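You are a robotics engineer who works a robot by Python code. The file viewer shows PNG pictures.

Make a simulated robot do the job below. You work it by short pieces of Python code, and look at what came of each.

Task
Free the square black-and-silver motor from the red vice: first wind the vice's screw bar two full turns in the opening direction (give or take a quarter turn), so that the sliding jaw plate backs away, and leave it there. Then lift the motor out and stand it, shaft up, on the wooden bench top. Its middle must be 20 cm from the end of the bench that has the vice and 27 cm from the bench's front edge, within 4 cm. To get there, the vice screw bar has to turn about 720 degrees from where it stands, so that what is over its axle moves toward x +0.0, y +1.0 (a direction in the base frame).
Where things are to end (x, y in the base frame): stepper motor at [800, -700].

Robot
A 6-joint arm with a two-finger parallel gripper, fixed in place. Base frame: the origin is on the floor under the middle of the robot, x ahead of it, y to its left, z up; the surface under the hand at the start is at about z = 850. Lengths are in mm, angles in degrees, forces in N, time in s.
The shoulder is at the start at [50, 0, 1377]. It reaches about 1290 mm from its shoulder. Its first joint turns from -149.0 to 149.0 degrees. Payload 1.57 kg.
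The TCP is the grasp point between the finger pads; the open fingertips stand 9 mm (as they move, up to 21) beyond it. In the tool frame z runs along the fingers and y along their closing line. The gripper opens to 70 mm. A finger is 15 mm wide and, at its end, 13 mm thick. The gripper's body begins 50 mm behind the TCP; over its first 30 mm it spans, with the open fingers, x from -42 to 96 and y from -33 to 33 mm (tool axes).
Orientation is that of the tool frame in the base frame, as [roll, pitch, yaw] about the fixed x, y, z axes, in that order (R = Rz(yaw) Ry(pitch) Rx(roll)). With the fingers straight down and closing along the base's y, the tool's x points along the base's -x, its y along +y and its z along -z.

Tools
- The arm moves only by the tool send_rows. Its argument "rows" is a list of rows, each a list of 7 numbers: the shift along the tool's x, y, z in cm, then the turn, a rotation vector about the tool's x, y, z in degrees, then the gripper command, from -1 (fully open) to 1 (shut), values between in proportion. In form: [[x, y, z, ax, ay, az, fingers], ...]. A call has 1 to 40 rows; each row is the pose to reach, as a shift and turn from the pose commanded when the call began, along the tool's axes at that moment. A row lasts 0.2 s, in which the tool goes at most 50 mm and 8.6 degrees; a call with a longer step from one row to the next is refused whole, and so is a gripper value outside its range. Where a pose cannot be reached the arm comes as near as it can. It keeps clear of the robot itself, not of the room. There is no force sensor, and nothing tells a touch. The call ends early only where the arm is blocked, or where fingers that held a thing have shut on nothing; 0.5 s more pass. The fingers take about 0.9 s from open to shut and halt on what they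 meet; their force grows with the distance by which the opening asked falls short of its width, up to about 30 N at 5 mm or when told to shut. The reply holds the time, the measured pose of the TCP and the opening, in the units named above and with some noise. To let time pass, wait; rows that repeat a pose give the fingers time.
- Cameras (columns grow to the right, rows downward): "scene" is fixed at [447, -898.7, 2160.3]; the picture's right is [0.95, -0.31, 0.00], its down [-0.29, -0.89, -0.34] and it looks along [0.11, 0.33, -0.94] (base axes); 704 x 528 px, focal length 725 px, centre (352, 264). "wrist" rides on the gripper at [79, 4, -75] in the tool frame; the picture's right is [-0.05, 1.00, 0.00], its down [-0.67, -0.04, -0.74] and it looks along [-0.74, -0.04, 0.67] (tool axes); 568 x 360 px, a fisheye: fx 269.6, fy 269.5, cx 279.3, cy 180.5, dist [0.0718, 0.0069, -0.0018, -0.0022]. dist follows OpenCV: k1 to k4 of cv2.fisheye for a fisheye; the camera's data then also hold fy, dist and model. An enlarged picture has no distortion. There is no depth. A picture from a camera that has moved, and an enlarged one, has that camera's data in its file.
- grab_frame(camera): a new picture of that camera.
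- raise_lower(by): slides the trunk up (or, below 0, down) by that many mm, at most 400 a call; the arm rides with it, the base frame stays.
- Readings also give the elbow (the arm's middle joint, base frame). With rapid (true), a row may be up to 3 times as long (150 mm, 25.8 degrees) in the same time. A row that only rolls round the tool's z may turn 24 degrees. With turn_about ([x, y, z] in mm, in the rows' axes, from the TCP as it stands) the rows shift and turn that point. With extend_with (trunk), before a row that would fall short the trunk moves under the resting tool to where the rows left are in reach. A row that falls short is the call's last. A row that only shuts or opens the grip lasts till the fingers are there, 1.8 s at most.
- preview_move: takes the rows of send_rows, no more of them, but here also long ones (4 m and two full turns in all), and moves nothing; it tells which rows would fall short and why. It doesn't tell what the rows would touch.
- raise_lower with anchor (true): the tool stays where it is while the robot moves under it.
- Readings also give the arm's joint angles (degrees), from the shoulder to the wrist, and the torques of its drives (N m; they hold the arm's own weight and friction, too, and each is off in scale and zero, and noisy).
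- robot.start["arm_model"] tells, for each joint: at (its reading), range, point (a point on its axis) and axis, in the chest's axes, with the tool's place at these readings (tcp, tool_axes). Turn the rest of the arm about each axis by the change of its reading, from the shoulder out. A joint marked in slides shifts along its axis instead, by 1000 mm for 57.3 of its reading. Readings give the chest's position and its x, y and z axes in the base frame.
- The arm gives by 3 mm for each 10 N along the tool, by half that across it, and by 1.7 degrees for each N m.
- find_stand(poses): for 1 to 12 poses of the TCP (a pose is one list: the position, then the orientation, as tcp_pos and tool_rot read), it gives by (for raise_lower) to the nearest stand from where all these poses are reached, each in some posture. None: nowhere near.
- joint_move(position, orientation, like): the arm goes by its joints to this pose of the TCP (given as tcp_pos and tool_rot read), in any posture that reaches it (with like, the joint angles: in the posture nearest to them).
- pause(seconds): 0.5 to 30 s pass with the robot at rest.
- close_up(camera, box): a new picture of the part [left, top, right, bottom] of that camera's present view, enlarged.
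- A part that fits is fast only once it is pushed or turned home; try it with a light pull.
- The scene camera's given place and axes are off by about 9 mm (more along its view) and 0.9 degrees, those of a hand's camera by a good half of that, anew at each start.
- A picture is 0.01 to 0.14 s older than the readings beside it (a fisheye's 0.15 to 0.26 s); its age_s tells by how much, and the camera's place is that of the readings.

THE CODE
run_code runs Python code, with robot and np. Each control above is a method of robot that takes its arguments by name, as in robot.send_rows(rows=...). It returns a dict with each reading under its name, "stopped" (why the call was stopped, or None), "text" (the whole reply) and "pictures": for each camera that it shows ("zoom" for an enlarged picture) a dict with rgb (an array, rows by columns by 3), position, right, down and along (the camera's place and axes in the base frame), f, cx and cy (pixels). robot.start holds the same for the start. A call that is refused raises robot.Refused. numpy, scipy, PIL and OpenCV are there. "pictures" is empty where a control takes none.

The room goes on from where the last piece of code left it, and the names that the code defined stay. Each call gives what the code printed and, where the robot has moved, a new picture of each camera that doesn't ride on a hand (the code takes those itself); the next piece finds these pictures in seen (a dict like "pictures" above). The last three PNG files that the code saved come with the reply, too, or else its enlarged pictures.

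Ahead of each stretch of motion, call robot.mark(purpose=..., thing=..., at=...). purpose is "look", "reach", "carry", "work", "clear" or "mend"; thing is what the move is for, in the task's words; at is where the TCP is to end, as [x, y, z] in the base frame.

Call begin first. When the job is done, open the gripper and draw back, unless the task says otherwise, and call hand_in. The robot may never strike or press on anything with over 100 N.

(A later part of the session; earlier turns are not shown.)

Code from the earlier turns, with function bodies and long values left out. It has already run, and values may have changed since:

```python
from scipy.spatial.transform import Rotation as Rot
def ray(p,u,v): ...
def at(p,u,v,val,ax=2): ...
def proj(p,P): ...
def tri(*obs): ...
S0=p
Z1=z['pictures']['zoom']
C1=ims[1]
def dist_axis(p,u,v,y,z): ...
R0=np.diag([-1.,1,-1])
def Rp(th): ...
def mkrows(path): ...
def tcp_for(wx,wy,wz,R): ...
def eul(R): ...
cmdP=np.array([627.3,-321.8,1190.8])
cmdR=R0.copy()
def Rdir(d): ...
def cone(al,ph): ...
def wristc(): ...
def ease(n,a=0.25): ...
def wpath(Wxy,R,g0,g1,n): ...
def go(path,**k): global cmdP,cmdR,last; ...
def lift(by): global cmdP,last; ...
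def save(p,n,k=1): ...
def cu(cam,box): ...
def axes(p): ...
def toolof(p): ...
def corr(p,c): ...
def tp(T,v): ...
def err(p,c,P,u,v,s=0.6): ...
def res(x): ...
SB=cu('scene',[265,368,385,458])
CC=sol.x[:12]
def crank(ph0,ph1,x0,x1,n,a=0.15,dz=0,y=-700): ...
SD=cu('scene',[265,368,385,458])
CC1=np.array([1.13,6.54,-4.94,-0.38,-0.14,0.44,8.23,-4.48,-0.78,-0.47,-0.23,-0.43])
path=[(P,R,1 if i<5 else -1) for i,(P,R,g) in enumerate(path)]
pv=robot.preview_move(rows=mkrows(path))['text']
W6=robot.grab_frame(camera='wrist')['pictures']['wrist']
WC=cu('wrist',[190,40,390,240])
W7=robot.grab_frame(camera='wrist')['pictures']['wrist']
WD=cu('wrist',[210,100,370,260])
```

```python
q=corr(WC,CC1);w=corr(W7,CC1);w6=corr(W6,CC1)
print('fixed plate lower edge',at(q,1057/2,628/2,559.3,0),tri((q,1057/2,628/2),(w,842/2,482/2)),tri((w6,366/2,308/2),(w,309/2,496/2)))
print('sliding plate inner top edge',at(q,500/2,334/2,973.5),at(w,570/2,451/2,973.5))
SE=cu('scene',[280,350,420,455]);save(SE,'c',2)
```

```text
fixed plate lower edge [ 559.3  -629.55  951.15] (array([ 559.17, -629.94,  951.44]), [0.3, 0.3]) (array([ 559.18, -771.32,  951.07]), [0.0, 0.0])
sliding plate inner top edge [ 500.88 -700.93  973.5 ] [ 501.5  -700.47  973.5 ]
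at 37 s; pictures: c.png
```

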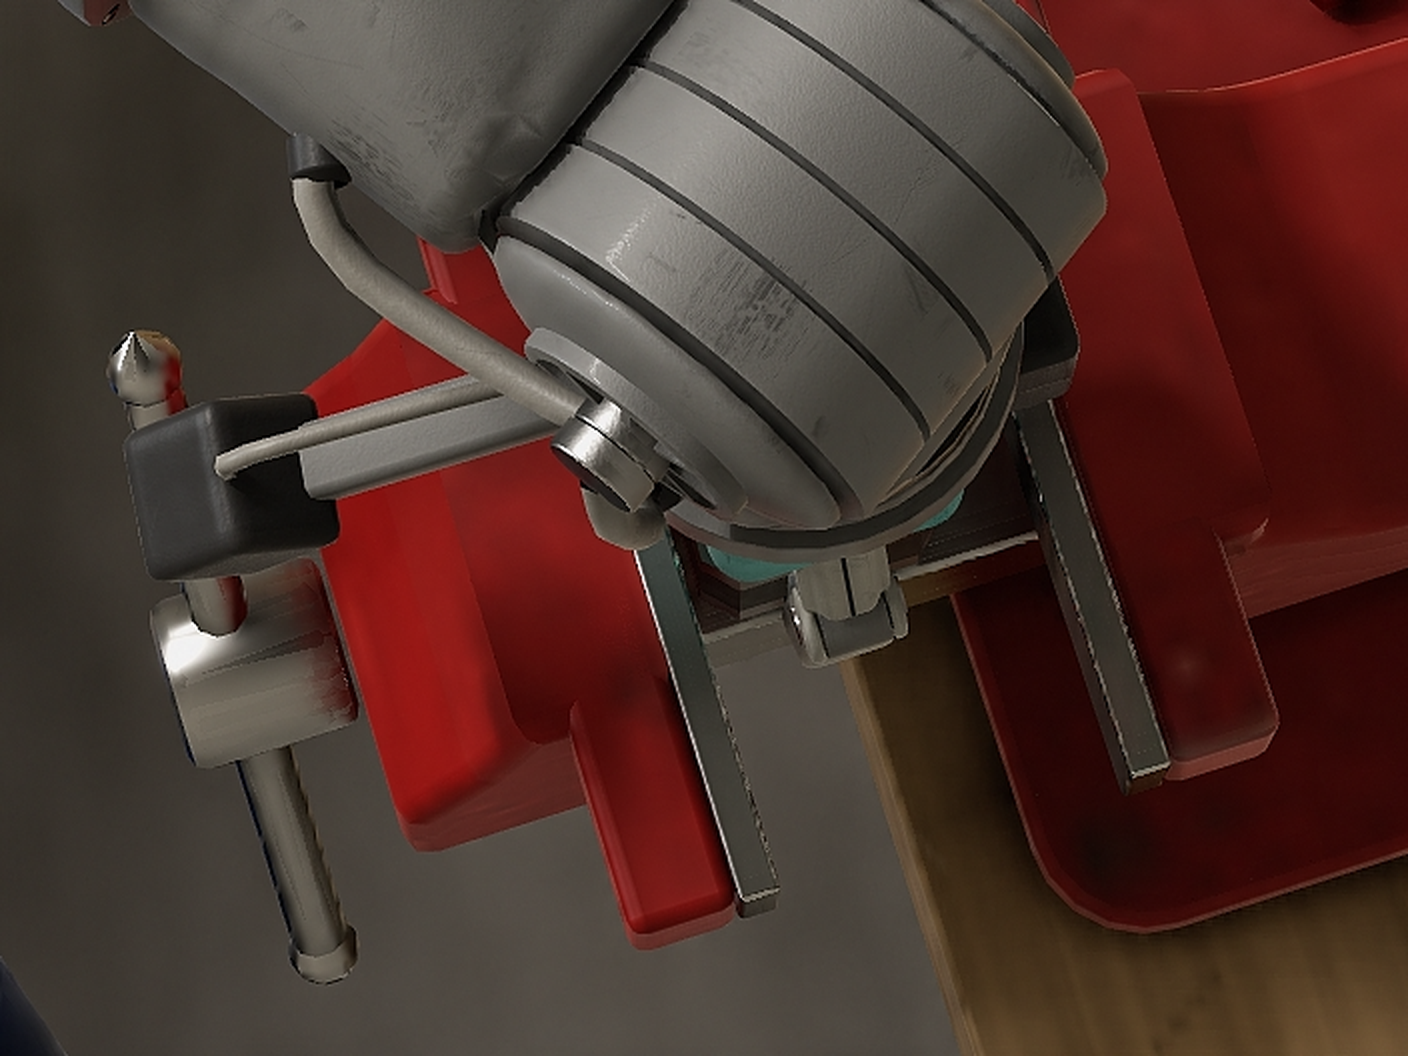

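```python
robot.mark(purpose='carry',thing='stepper motor',at=[800,-700,876])
lift(88)
W8=robot.grab_frame(camera='wrist')['pictures']['wrist'];save(W8,'a',2)
if last['stopped'] is None and 39<last['width']<44 and abs(last['tcp_pos'][2]-cmdP[2])<4:
    path=wpath([800,-700],R0,1,1,12)
    pv=robot.preview_move(rows=mkrows(path))['text'];print(pv)
    if 'every row' in pv: go(path)
W9=robot.grab_frame(camera='wrist')['pictures']['wrist']
WE=cu('wrist',[185,75,395,285]);save(WE,'b',2)
u,v=proj(corr(S0,CC1),cmdP);SF=cu('scene',[int(u-60),int(v-45),int(u+60),int(v+45)]);save(SF,'c',1)
```

```text
t: 38.8
tcp_pos: [524.8, -698.4, 1025.7]
tool_rot: [-179.9, 0.1, -179.9]
width: 41.8
joint angles: [55.8, 0.0, 10.6, 10.3, -0.1, -89.8, -55.8]
joint torques: [0.36, -0.06, 0.07, 0.07, -0.02, -0.04, 0.0]
elbow: [467.2, -615.4, 1211.8]
trunk travel left (down, up): [-707.0, 263.0]
chest position: [-0.4, 0.8, 1212.9]
chest axes: [[1.0, 0.0, -0.0003], [0.0, 1.0, 0.0003], [0.0003, -0.0003, 1.0]]
cmd [ 526.  -700.  1025.8]
every row is in reach
t: 41.7
tcp_pos: [799.1, -699.0, 1025.9]
tool_rot: [-179.9, 0.1, -179.9]
width: 41.8
joint angles: [43.0, 0.0, 15.7, 15.4, -0.1, -89.8, -43.1]
joint torques: [0.36, -0.06, -0.06, -0.08, 0.06, 0.05, -0.06]
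elbow: [721.8, -628.7, 1213.0]
joints allow a turn about the tool's z of: [0.0, 0.0]
trunk travel left (down, up): [-707.0, 263.0]
chest position: [1.2, 0.5, 1212.3]
chest axes: [[1.0, 0.0, -0.0003], [0.0, 1.0, 0.0002], [0.0003, -0.0002, 1.0]]
cmd [ 800.  -700.  1025.8] [180.   0. 180.]
at 42 s; pictures: scene, a.png, b.png, c.png
```

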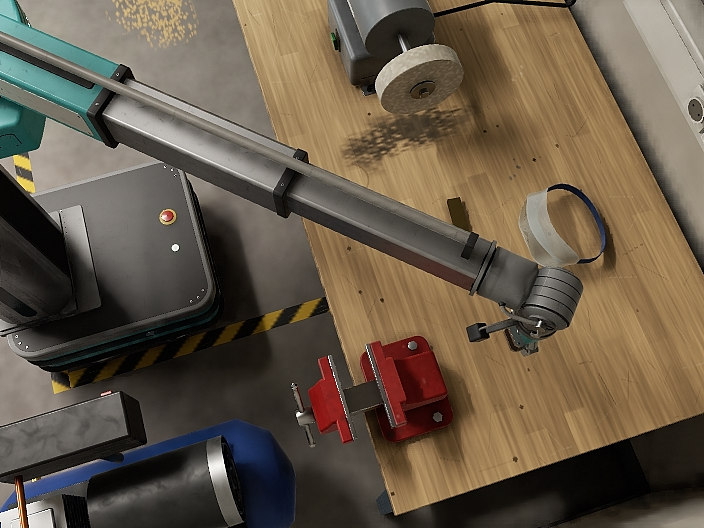

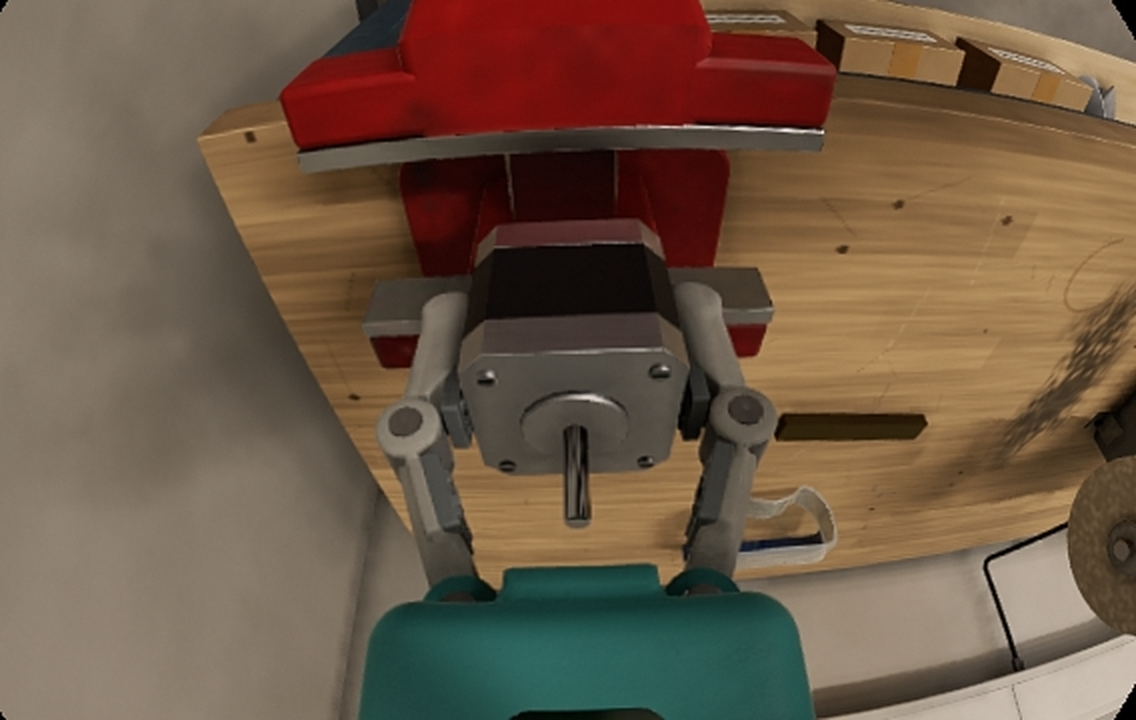

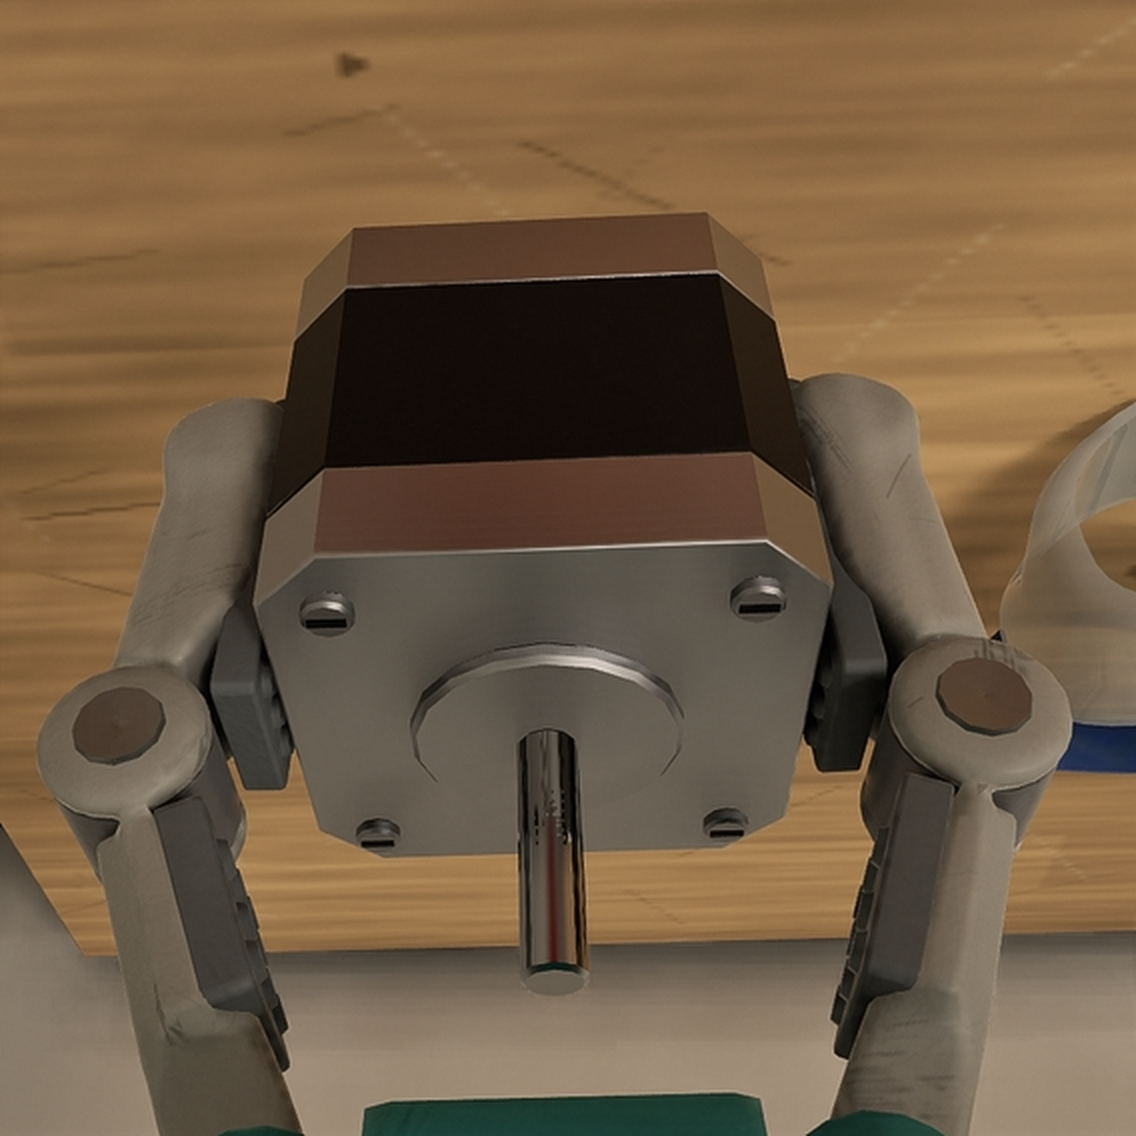

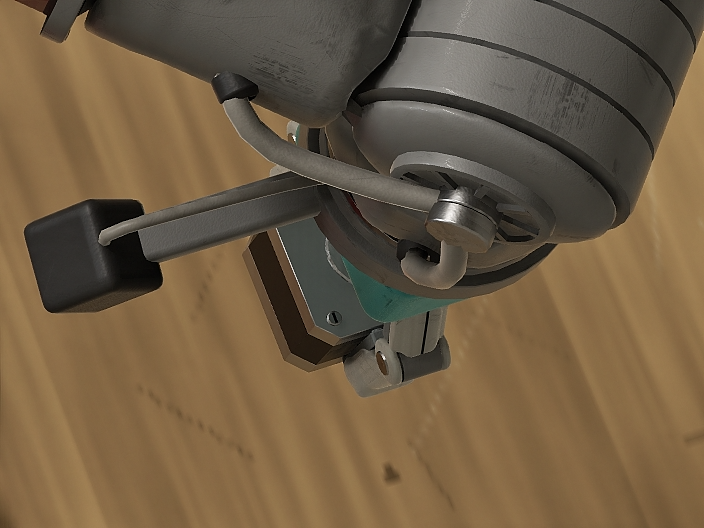

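```python
for c in (CC1,CC):
    q=corr(WE,c);s=corr(SF,c)
    for zz in (1038,1040,1042):
        sc=[at(q,u/2,v/2,zz) for u,v in [(327,617),(759,602),(726,828),(378,837)]]
        print(zz,np.mean(sc,0),[round(float(np.linalg.norm(sc[i]-sc[i-1])),1) for i in range(4)])
    for xx in (777,779,781):
        print(xx,[at(q,u/2,v/2,xx,0) for u,v in [(354,228),(708,212),(315,556),(767,541)]])
    print('dot',tri((q,350/2,65/2),(s,391,473)),tri((corr(W8,c),354/2,397/2),(q,350/2,65/2)))
    for a,b in [((842,249),(382,300)),((898,204),(360,291)),((1007,220),(349,248))]:
        print(tri((corr(W8,c),a[0]/2,a[1]/2),(corr(S0,c),*b)))
print('vice back',at(corr(Z1,CC1),636,270,930),at(corr(Z1,CC1),658,360,862))
```

```text
1038 [ 805.33 -699.08 1038.  ] [32.8, 32.9, 33.0, 33.0]
1040 [ 802.43 -699.07 1040.  ] [31.8, 31.9, 32.0, 32.0]
1042 [ 799.54 -699.06 1042.  ] [30.8, 30.9, 31.0, 30.9]
777 [array([ 777.  , -714.45, 1004.08]), array([ 777.  , -683.78, 1003.79]), array([ 777. , -714.3, 1042.6]), array([ 777.  , -683.88, 1042.56])]
779 [array([ 779.  , -714.93, 1001.08]), array([ 779.  , -683.32, 1000.78]), array([ 779.  , -714.77, 1040.76]), array([ 779.  , -683.43, 1040.72])]
781 [array([ 781.  , -715.41,  998.07]), array([ 781.  , -682.87,  997.77]), array([ 781.  , -715.25, 1038.93]), array([ 781.  , -682.98, 1038.88])]
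dot (array([ 840.2 , -734.82,  851.87]), [0.4, 0.4]) (array([ 764.01, -789.22,  895.58]), [79.6, 79.6])
(array([ 627.69, -529.53,  848.06]), [0.6, 0.6])
(array([ 594.32, -499.84,  845.5 ]), [1.2, 1.2])
(array([ 599.87, -410.19,  847.03]), [0.5, 0.5])
1038 [ 808.12 -699.03 1038.  ] [33.3, 33.8, 33.5, 33.7]
1040 [ 805.26 -699.02 1040.  ] [32.3, 32.8, 32.5, 32.7]
1042 [ 802.41 -699.02 1042.  ] [31.3, 31.8, 31.5, 31.7]
777 [array([ 777.  , -714.2 , 1006.33]), array([ 777.  , -683.69, 1006.15]), array([ 777.  , -714.14, 1044.87]), array([ 777.  , -684.01, 1044.94])]
779 [array([ 779.  , -714.67, 1003.28]), array([ 779.  , -683.22, 1003.1 ]), array([ 779.  , -714.61, 1043.  ]), array([ 779.  , -683.55, 1043.08])]
781 [array([ 781.  , -715.14, 1000.23]), array([ 781.  , -682.75, 1000.04]), array([ 781.  , -715.08, 1041.14]), array([ 781.  , -683.09, 1041.22])]
dot (array([ 838.89, -733.74,  854.54]), [0.3, 0.3]) (array([ 765.01, -789.09,  894.27]), [79.8, 79.8])
(array([ 626.82, -528.3 ,  849.68]), [1.0, 1.0])
(array([ 593.44, -498.54,  847.3 ]), [1.6, 1.6])
(array([ 599.08, -408.51,  848.86]), [0.9, 0.9])
vice back [ 669.96 -742.27  930.  ] [ 677.87 -775.02  862.  ]
at 42 s; pictures: none, as the robot has not moved
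```

```python
robot.mark(purpose='carry',thing='stepper motor',at=[800,-700,873])
lift(-153)
WF=cu('wrist',[185,75,395,285]);save(WF,'b',2)
u,v=proj(corr(S0,CC1),cmdP);SG=cu('scene',[int(u-60),int(v-45),int(u+60),int(v+45)]);save(SG,'c',1)
```

```text
t: 43.9
tcp_pos: [797.0, -698.6, 875.9]
tool_rot: [-179.8, 0.2, -179.9]
width: 41.8
joint angles: [43.0, 0.0, 15.7, 15.4, -0.2, -89.8, -43.1]
joint torques: [0.63, -0.06, -1.29, -1.28, -0.04, -0.13, 0.0]
elbow: [725.9, -628.0, 1061.6]
trunk travel left (down, up): [-554.0, 416.0]
chest position: [-2.4, -0.5, 1059.2]
chest axes: [[1.0, 0.0, 0.0013], [0.0, 1.0, -0.0011], [-0.0013, 0.0011, 1.0]]
cmd [ 800.  -700.   872.8]
at 44 s; pictures: scene, b.png, c.png
```

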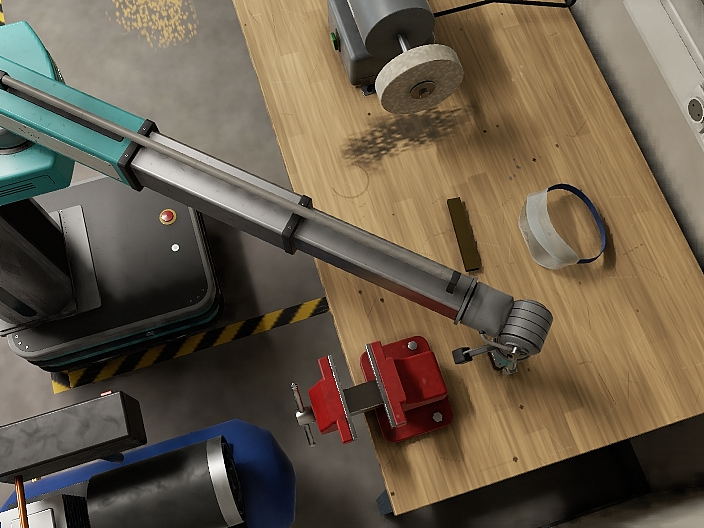

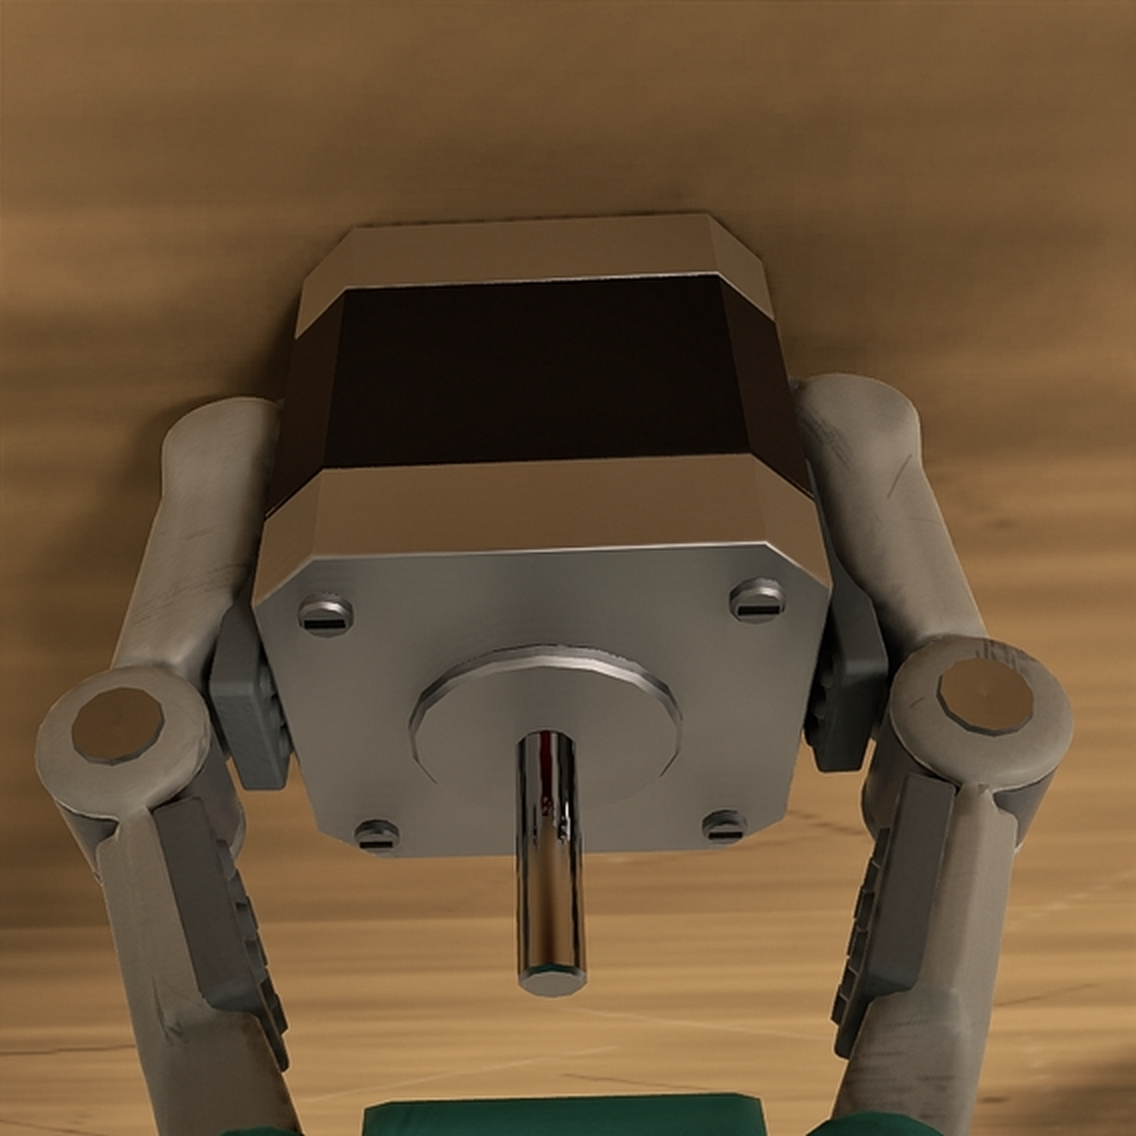

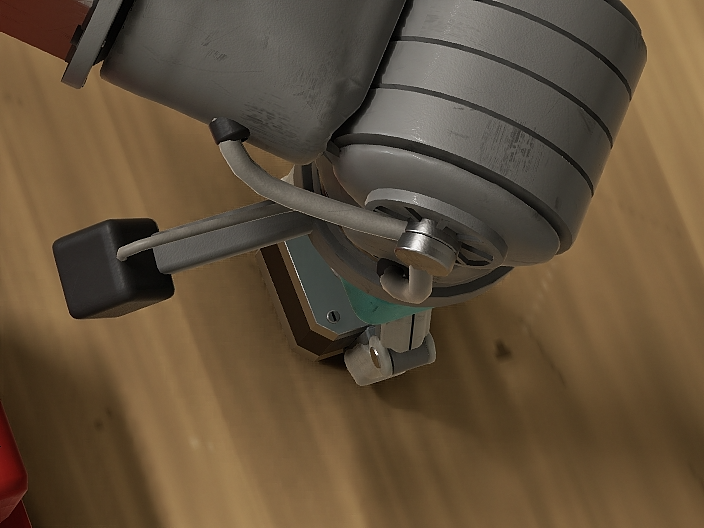

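```python
robot.mark(purpose='clear',thing='stepper motor',at=[800,-700,1043])
go([(cmdP.copy(),cmdR.copy(),-1)])
if last['width']>60: lift(170)
W10=robot.grab_frame(camera='wrist')['pictures']['wrist'];save(W10,'a',2)
SH=cu('scene',[445,325,565,415]);save(SH,'b',1)
SI=cu('scene',[265,368,385,458]);save(SI,'c',2)
print(proj(corr(SH,CC1),[800,-700,890]))
```

```text
t: 44.7
tcp_pos: [798.7, -700.0, 873.1]
tool_rot: [180.0, 0.1, -179.9]
width: 69.6
joint angles: [43.1, 0.0, 15.7, 15.4, 0.1, -90.0, -43.2]
joint torques: [-0.5, -0.07, 0.16, 0.17, -0.02, 0.0, 0.05]
elbow: [724.2, -632.0, 1057.0]
joints allow a turn about the tool's z of: [210.0, -130.0]
trunk travel left (down, up): [-554.0, 416.0]
chest position: [-0.2, 0.9, 1058.2]
chest axes: [[1.0, 0.0, -0.0002], [0.0, 1.0, 0.0], [0.0002, 0.0, 1.0]]
cmd [ 800.  -700.   872.8] [180.   0. 180.]
t: 47.1
tcp_pos: [799.9, -699.7, 1042.9]
tool_rot: [180.0, 0.1, -179.9]
width: 69.6
joint angles: [43.1, 0.0, 15.7, 15.4, 0.1, -90.0, -43.2]
joint torques: [-0.08, -0.06, -0.16, 0.06, -0.01, -0.02, 0.0]
elbow: [727.4, -631.1, 1227.5]
trunk travel left (down, up): [-724.0, 246.0]
chest position: [-0.6, 0.2, 1227.8]
chest axes: [[1.0, 0.0, -0.0002], [0.0, 1.0, 0.0001], [0.0002, -0.0001, 1.0]]
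cmd [ 800.  -700.  1042.8]
[354.16 165.48]
at 47 s; pictures: scene, a.png, b.png, c.png
```

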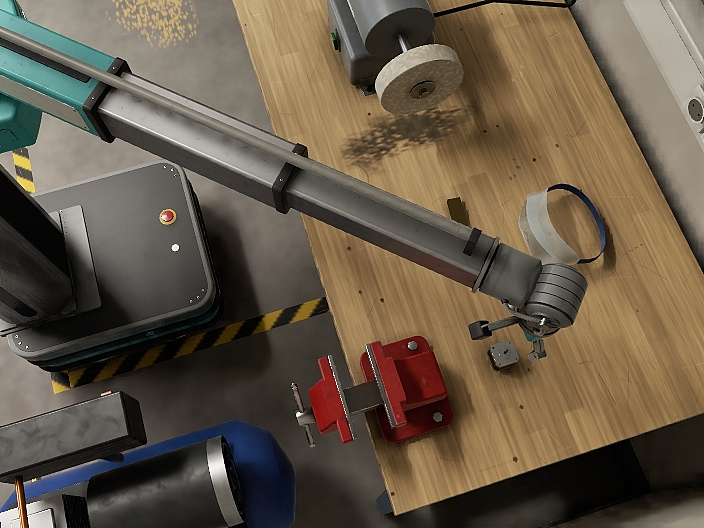

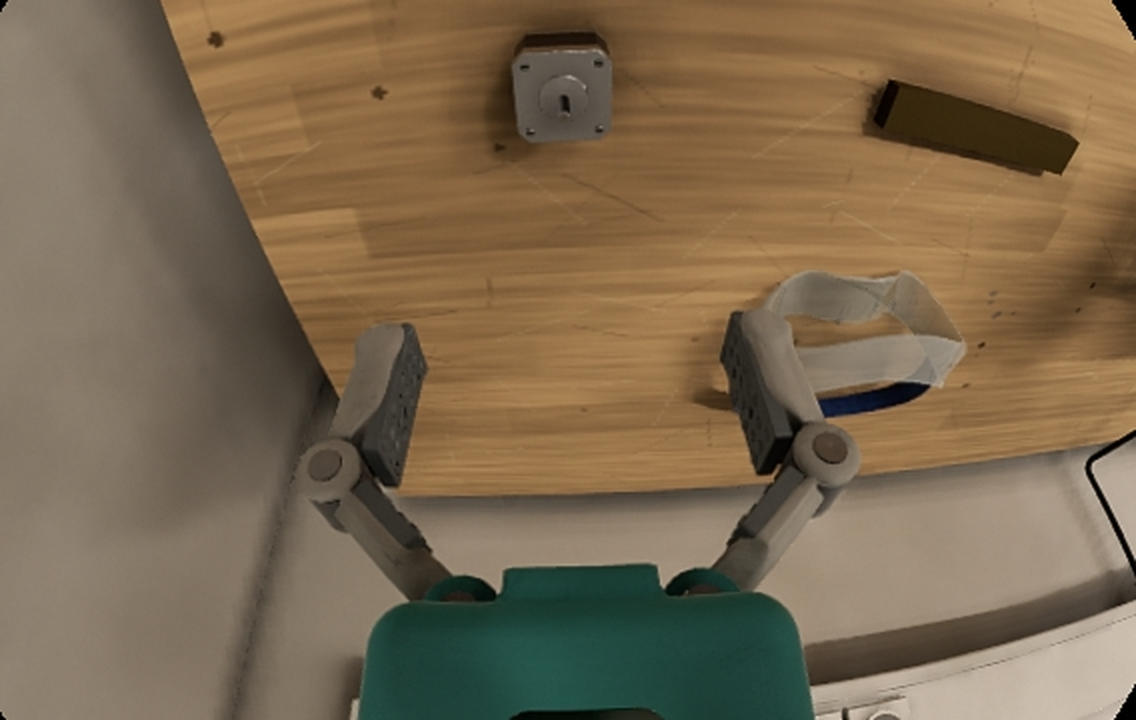

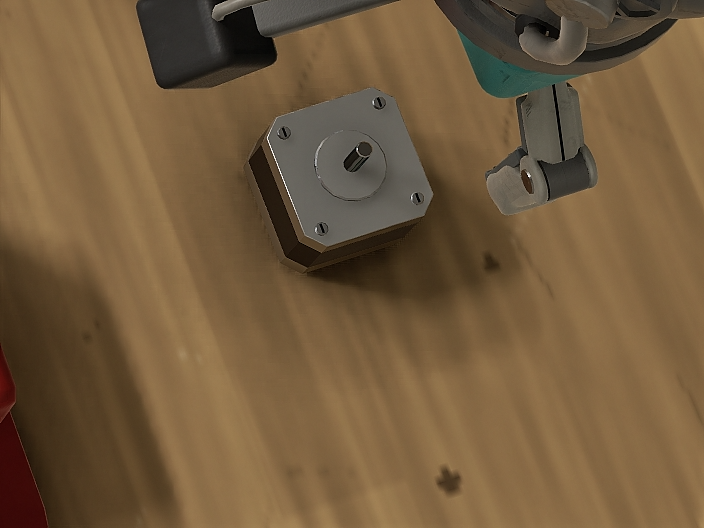

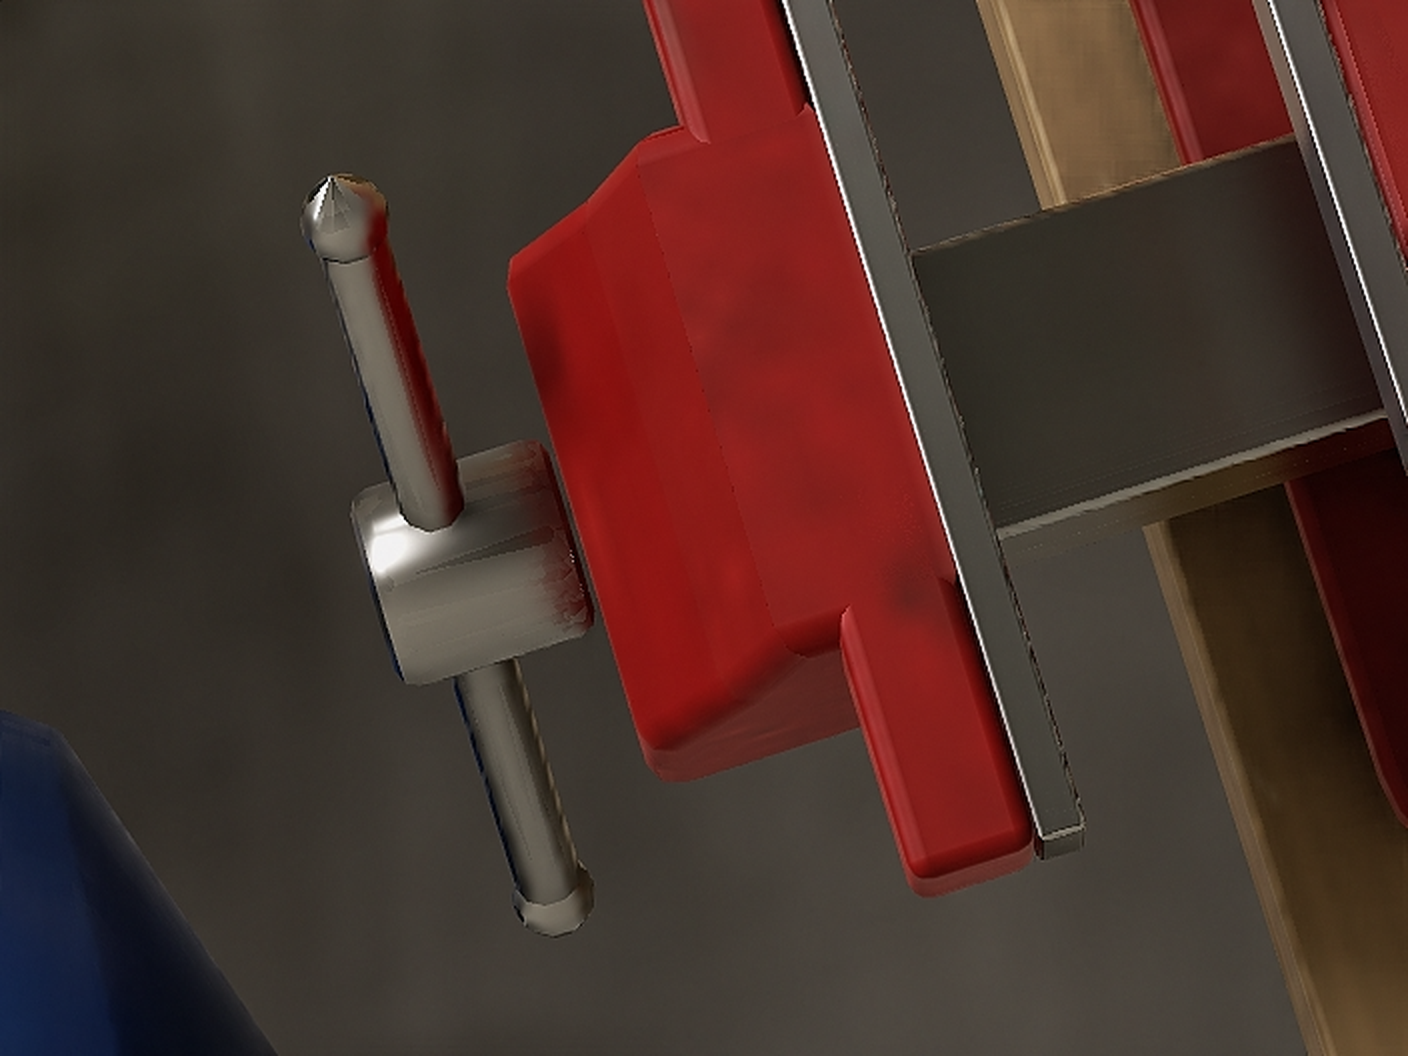

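```python
s=corr(SH,CC1);M=np.mean([at(s,u,v,890) for u,v in [(283,133),(379,103),(417,198),(321,229)]],0);print(M)
s0=corr(S0,CC1);c0=at(s0,394,514,850);e1=at(s0,704,412,850);e2=at(s0,249,50,850)
for n,e in (('end',e1),('front',e2)):
    d=(e-c0)[:2];d/=np.linalg.norm(d);m=(M-c0)[:2];print(n,abs(d[0]*m[1]-d[1]*m[0]))
print('jaw travel',at(corr(SB,CC1),1169/2,799/2,973.5)-at(corr(SI,CC1),1084/2,826/2,973.5))
```

```text
[ 798.82 -699.55  890.  ]
end 198.64934987335397
front 270.7693490322703
jaw travel [12.12 -0.03  0.  ]
at 47 s; pictures: none, as the robot has not moved
```

Request:
hand_in()

```text
Handed in.
```

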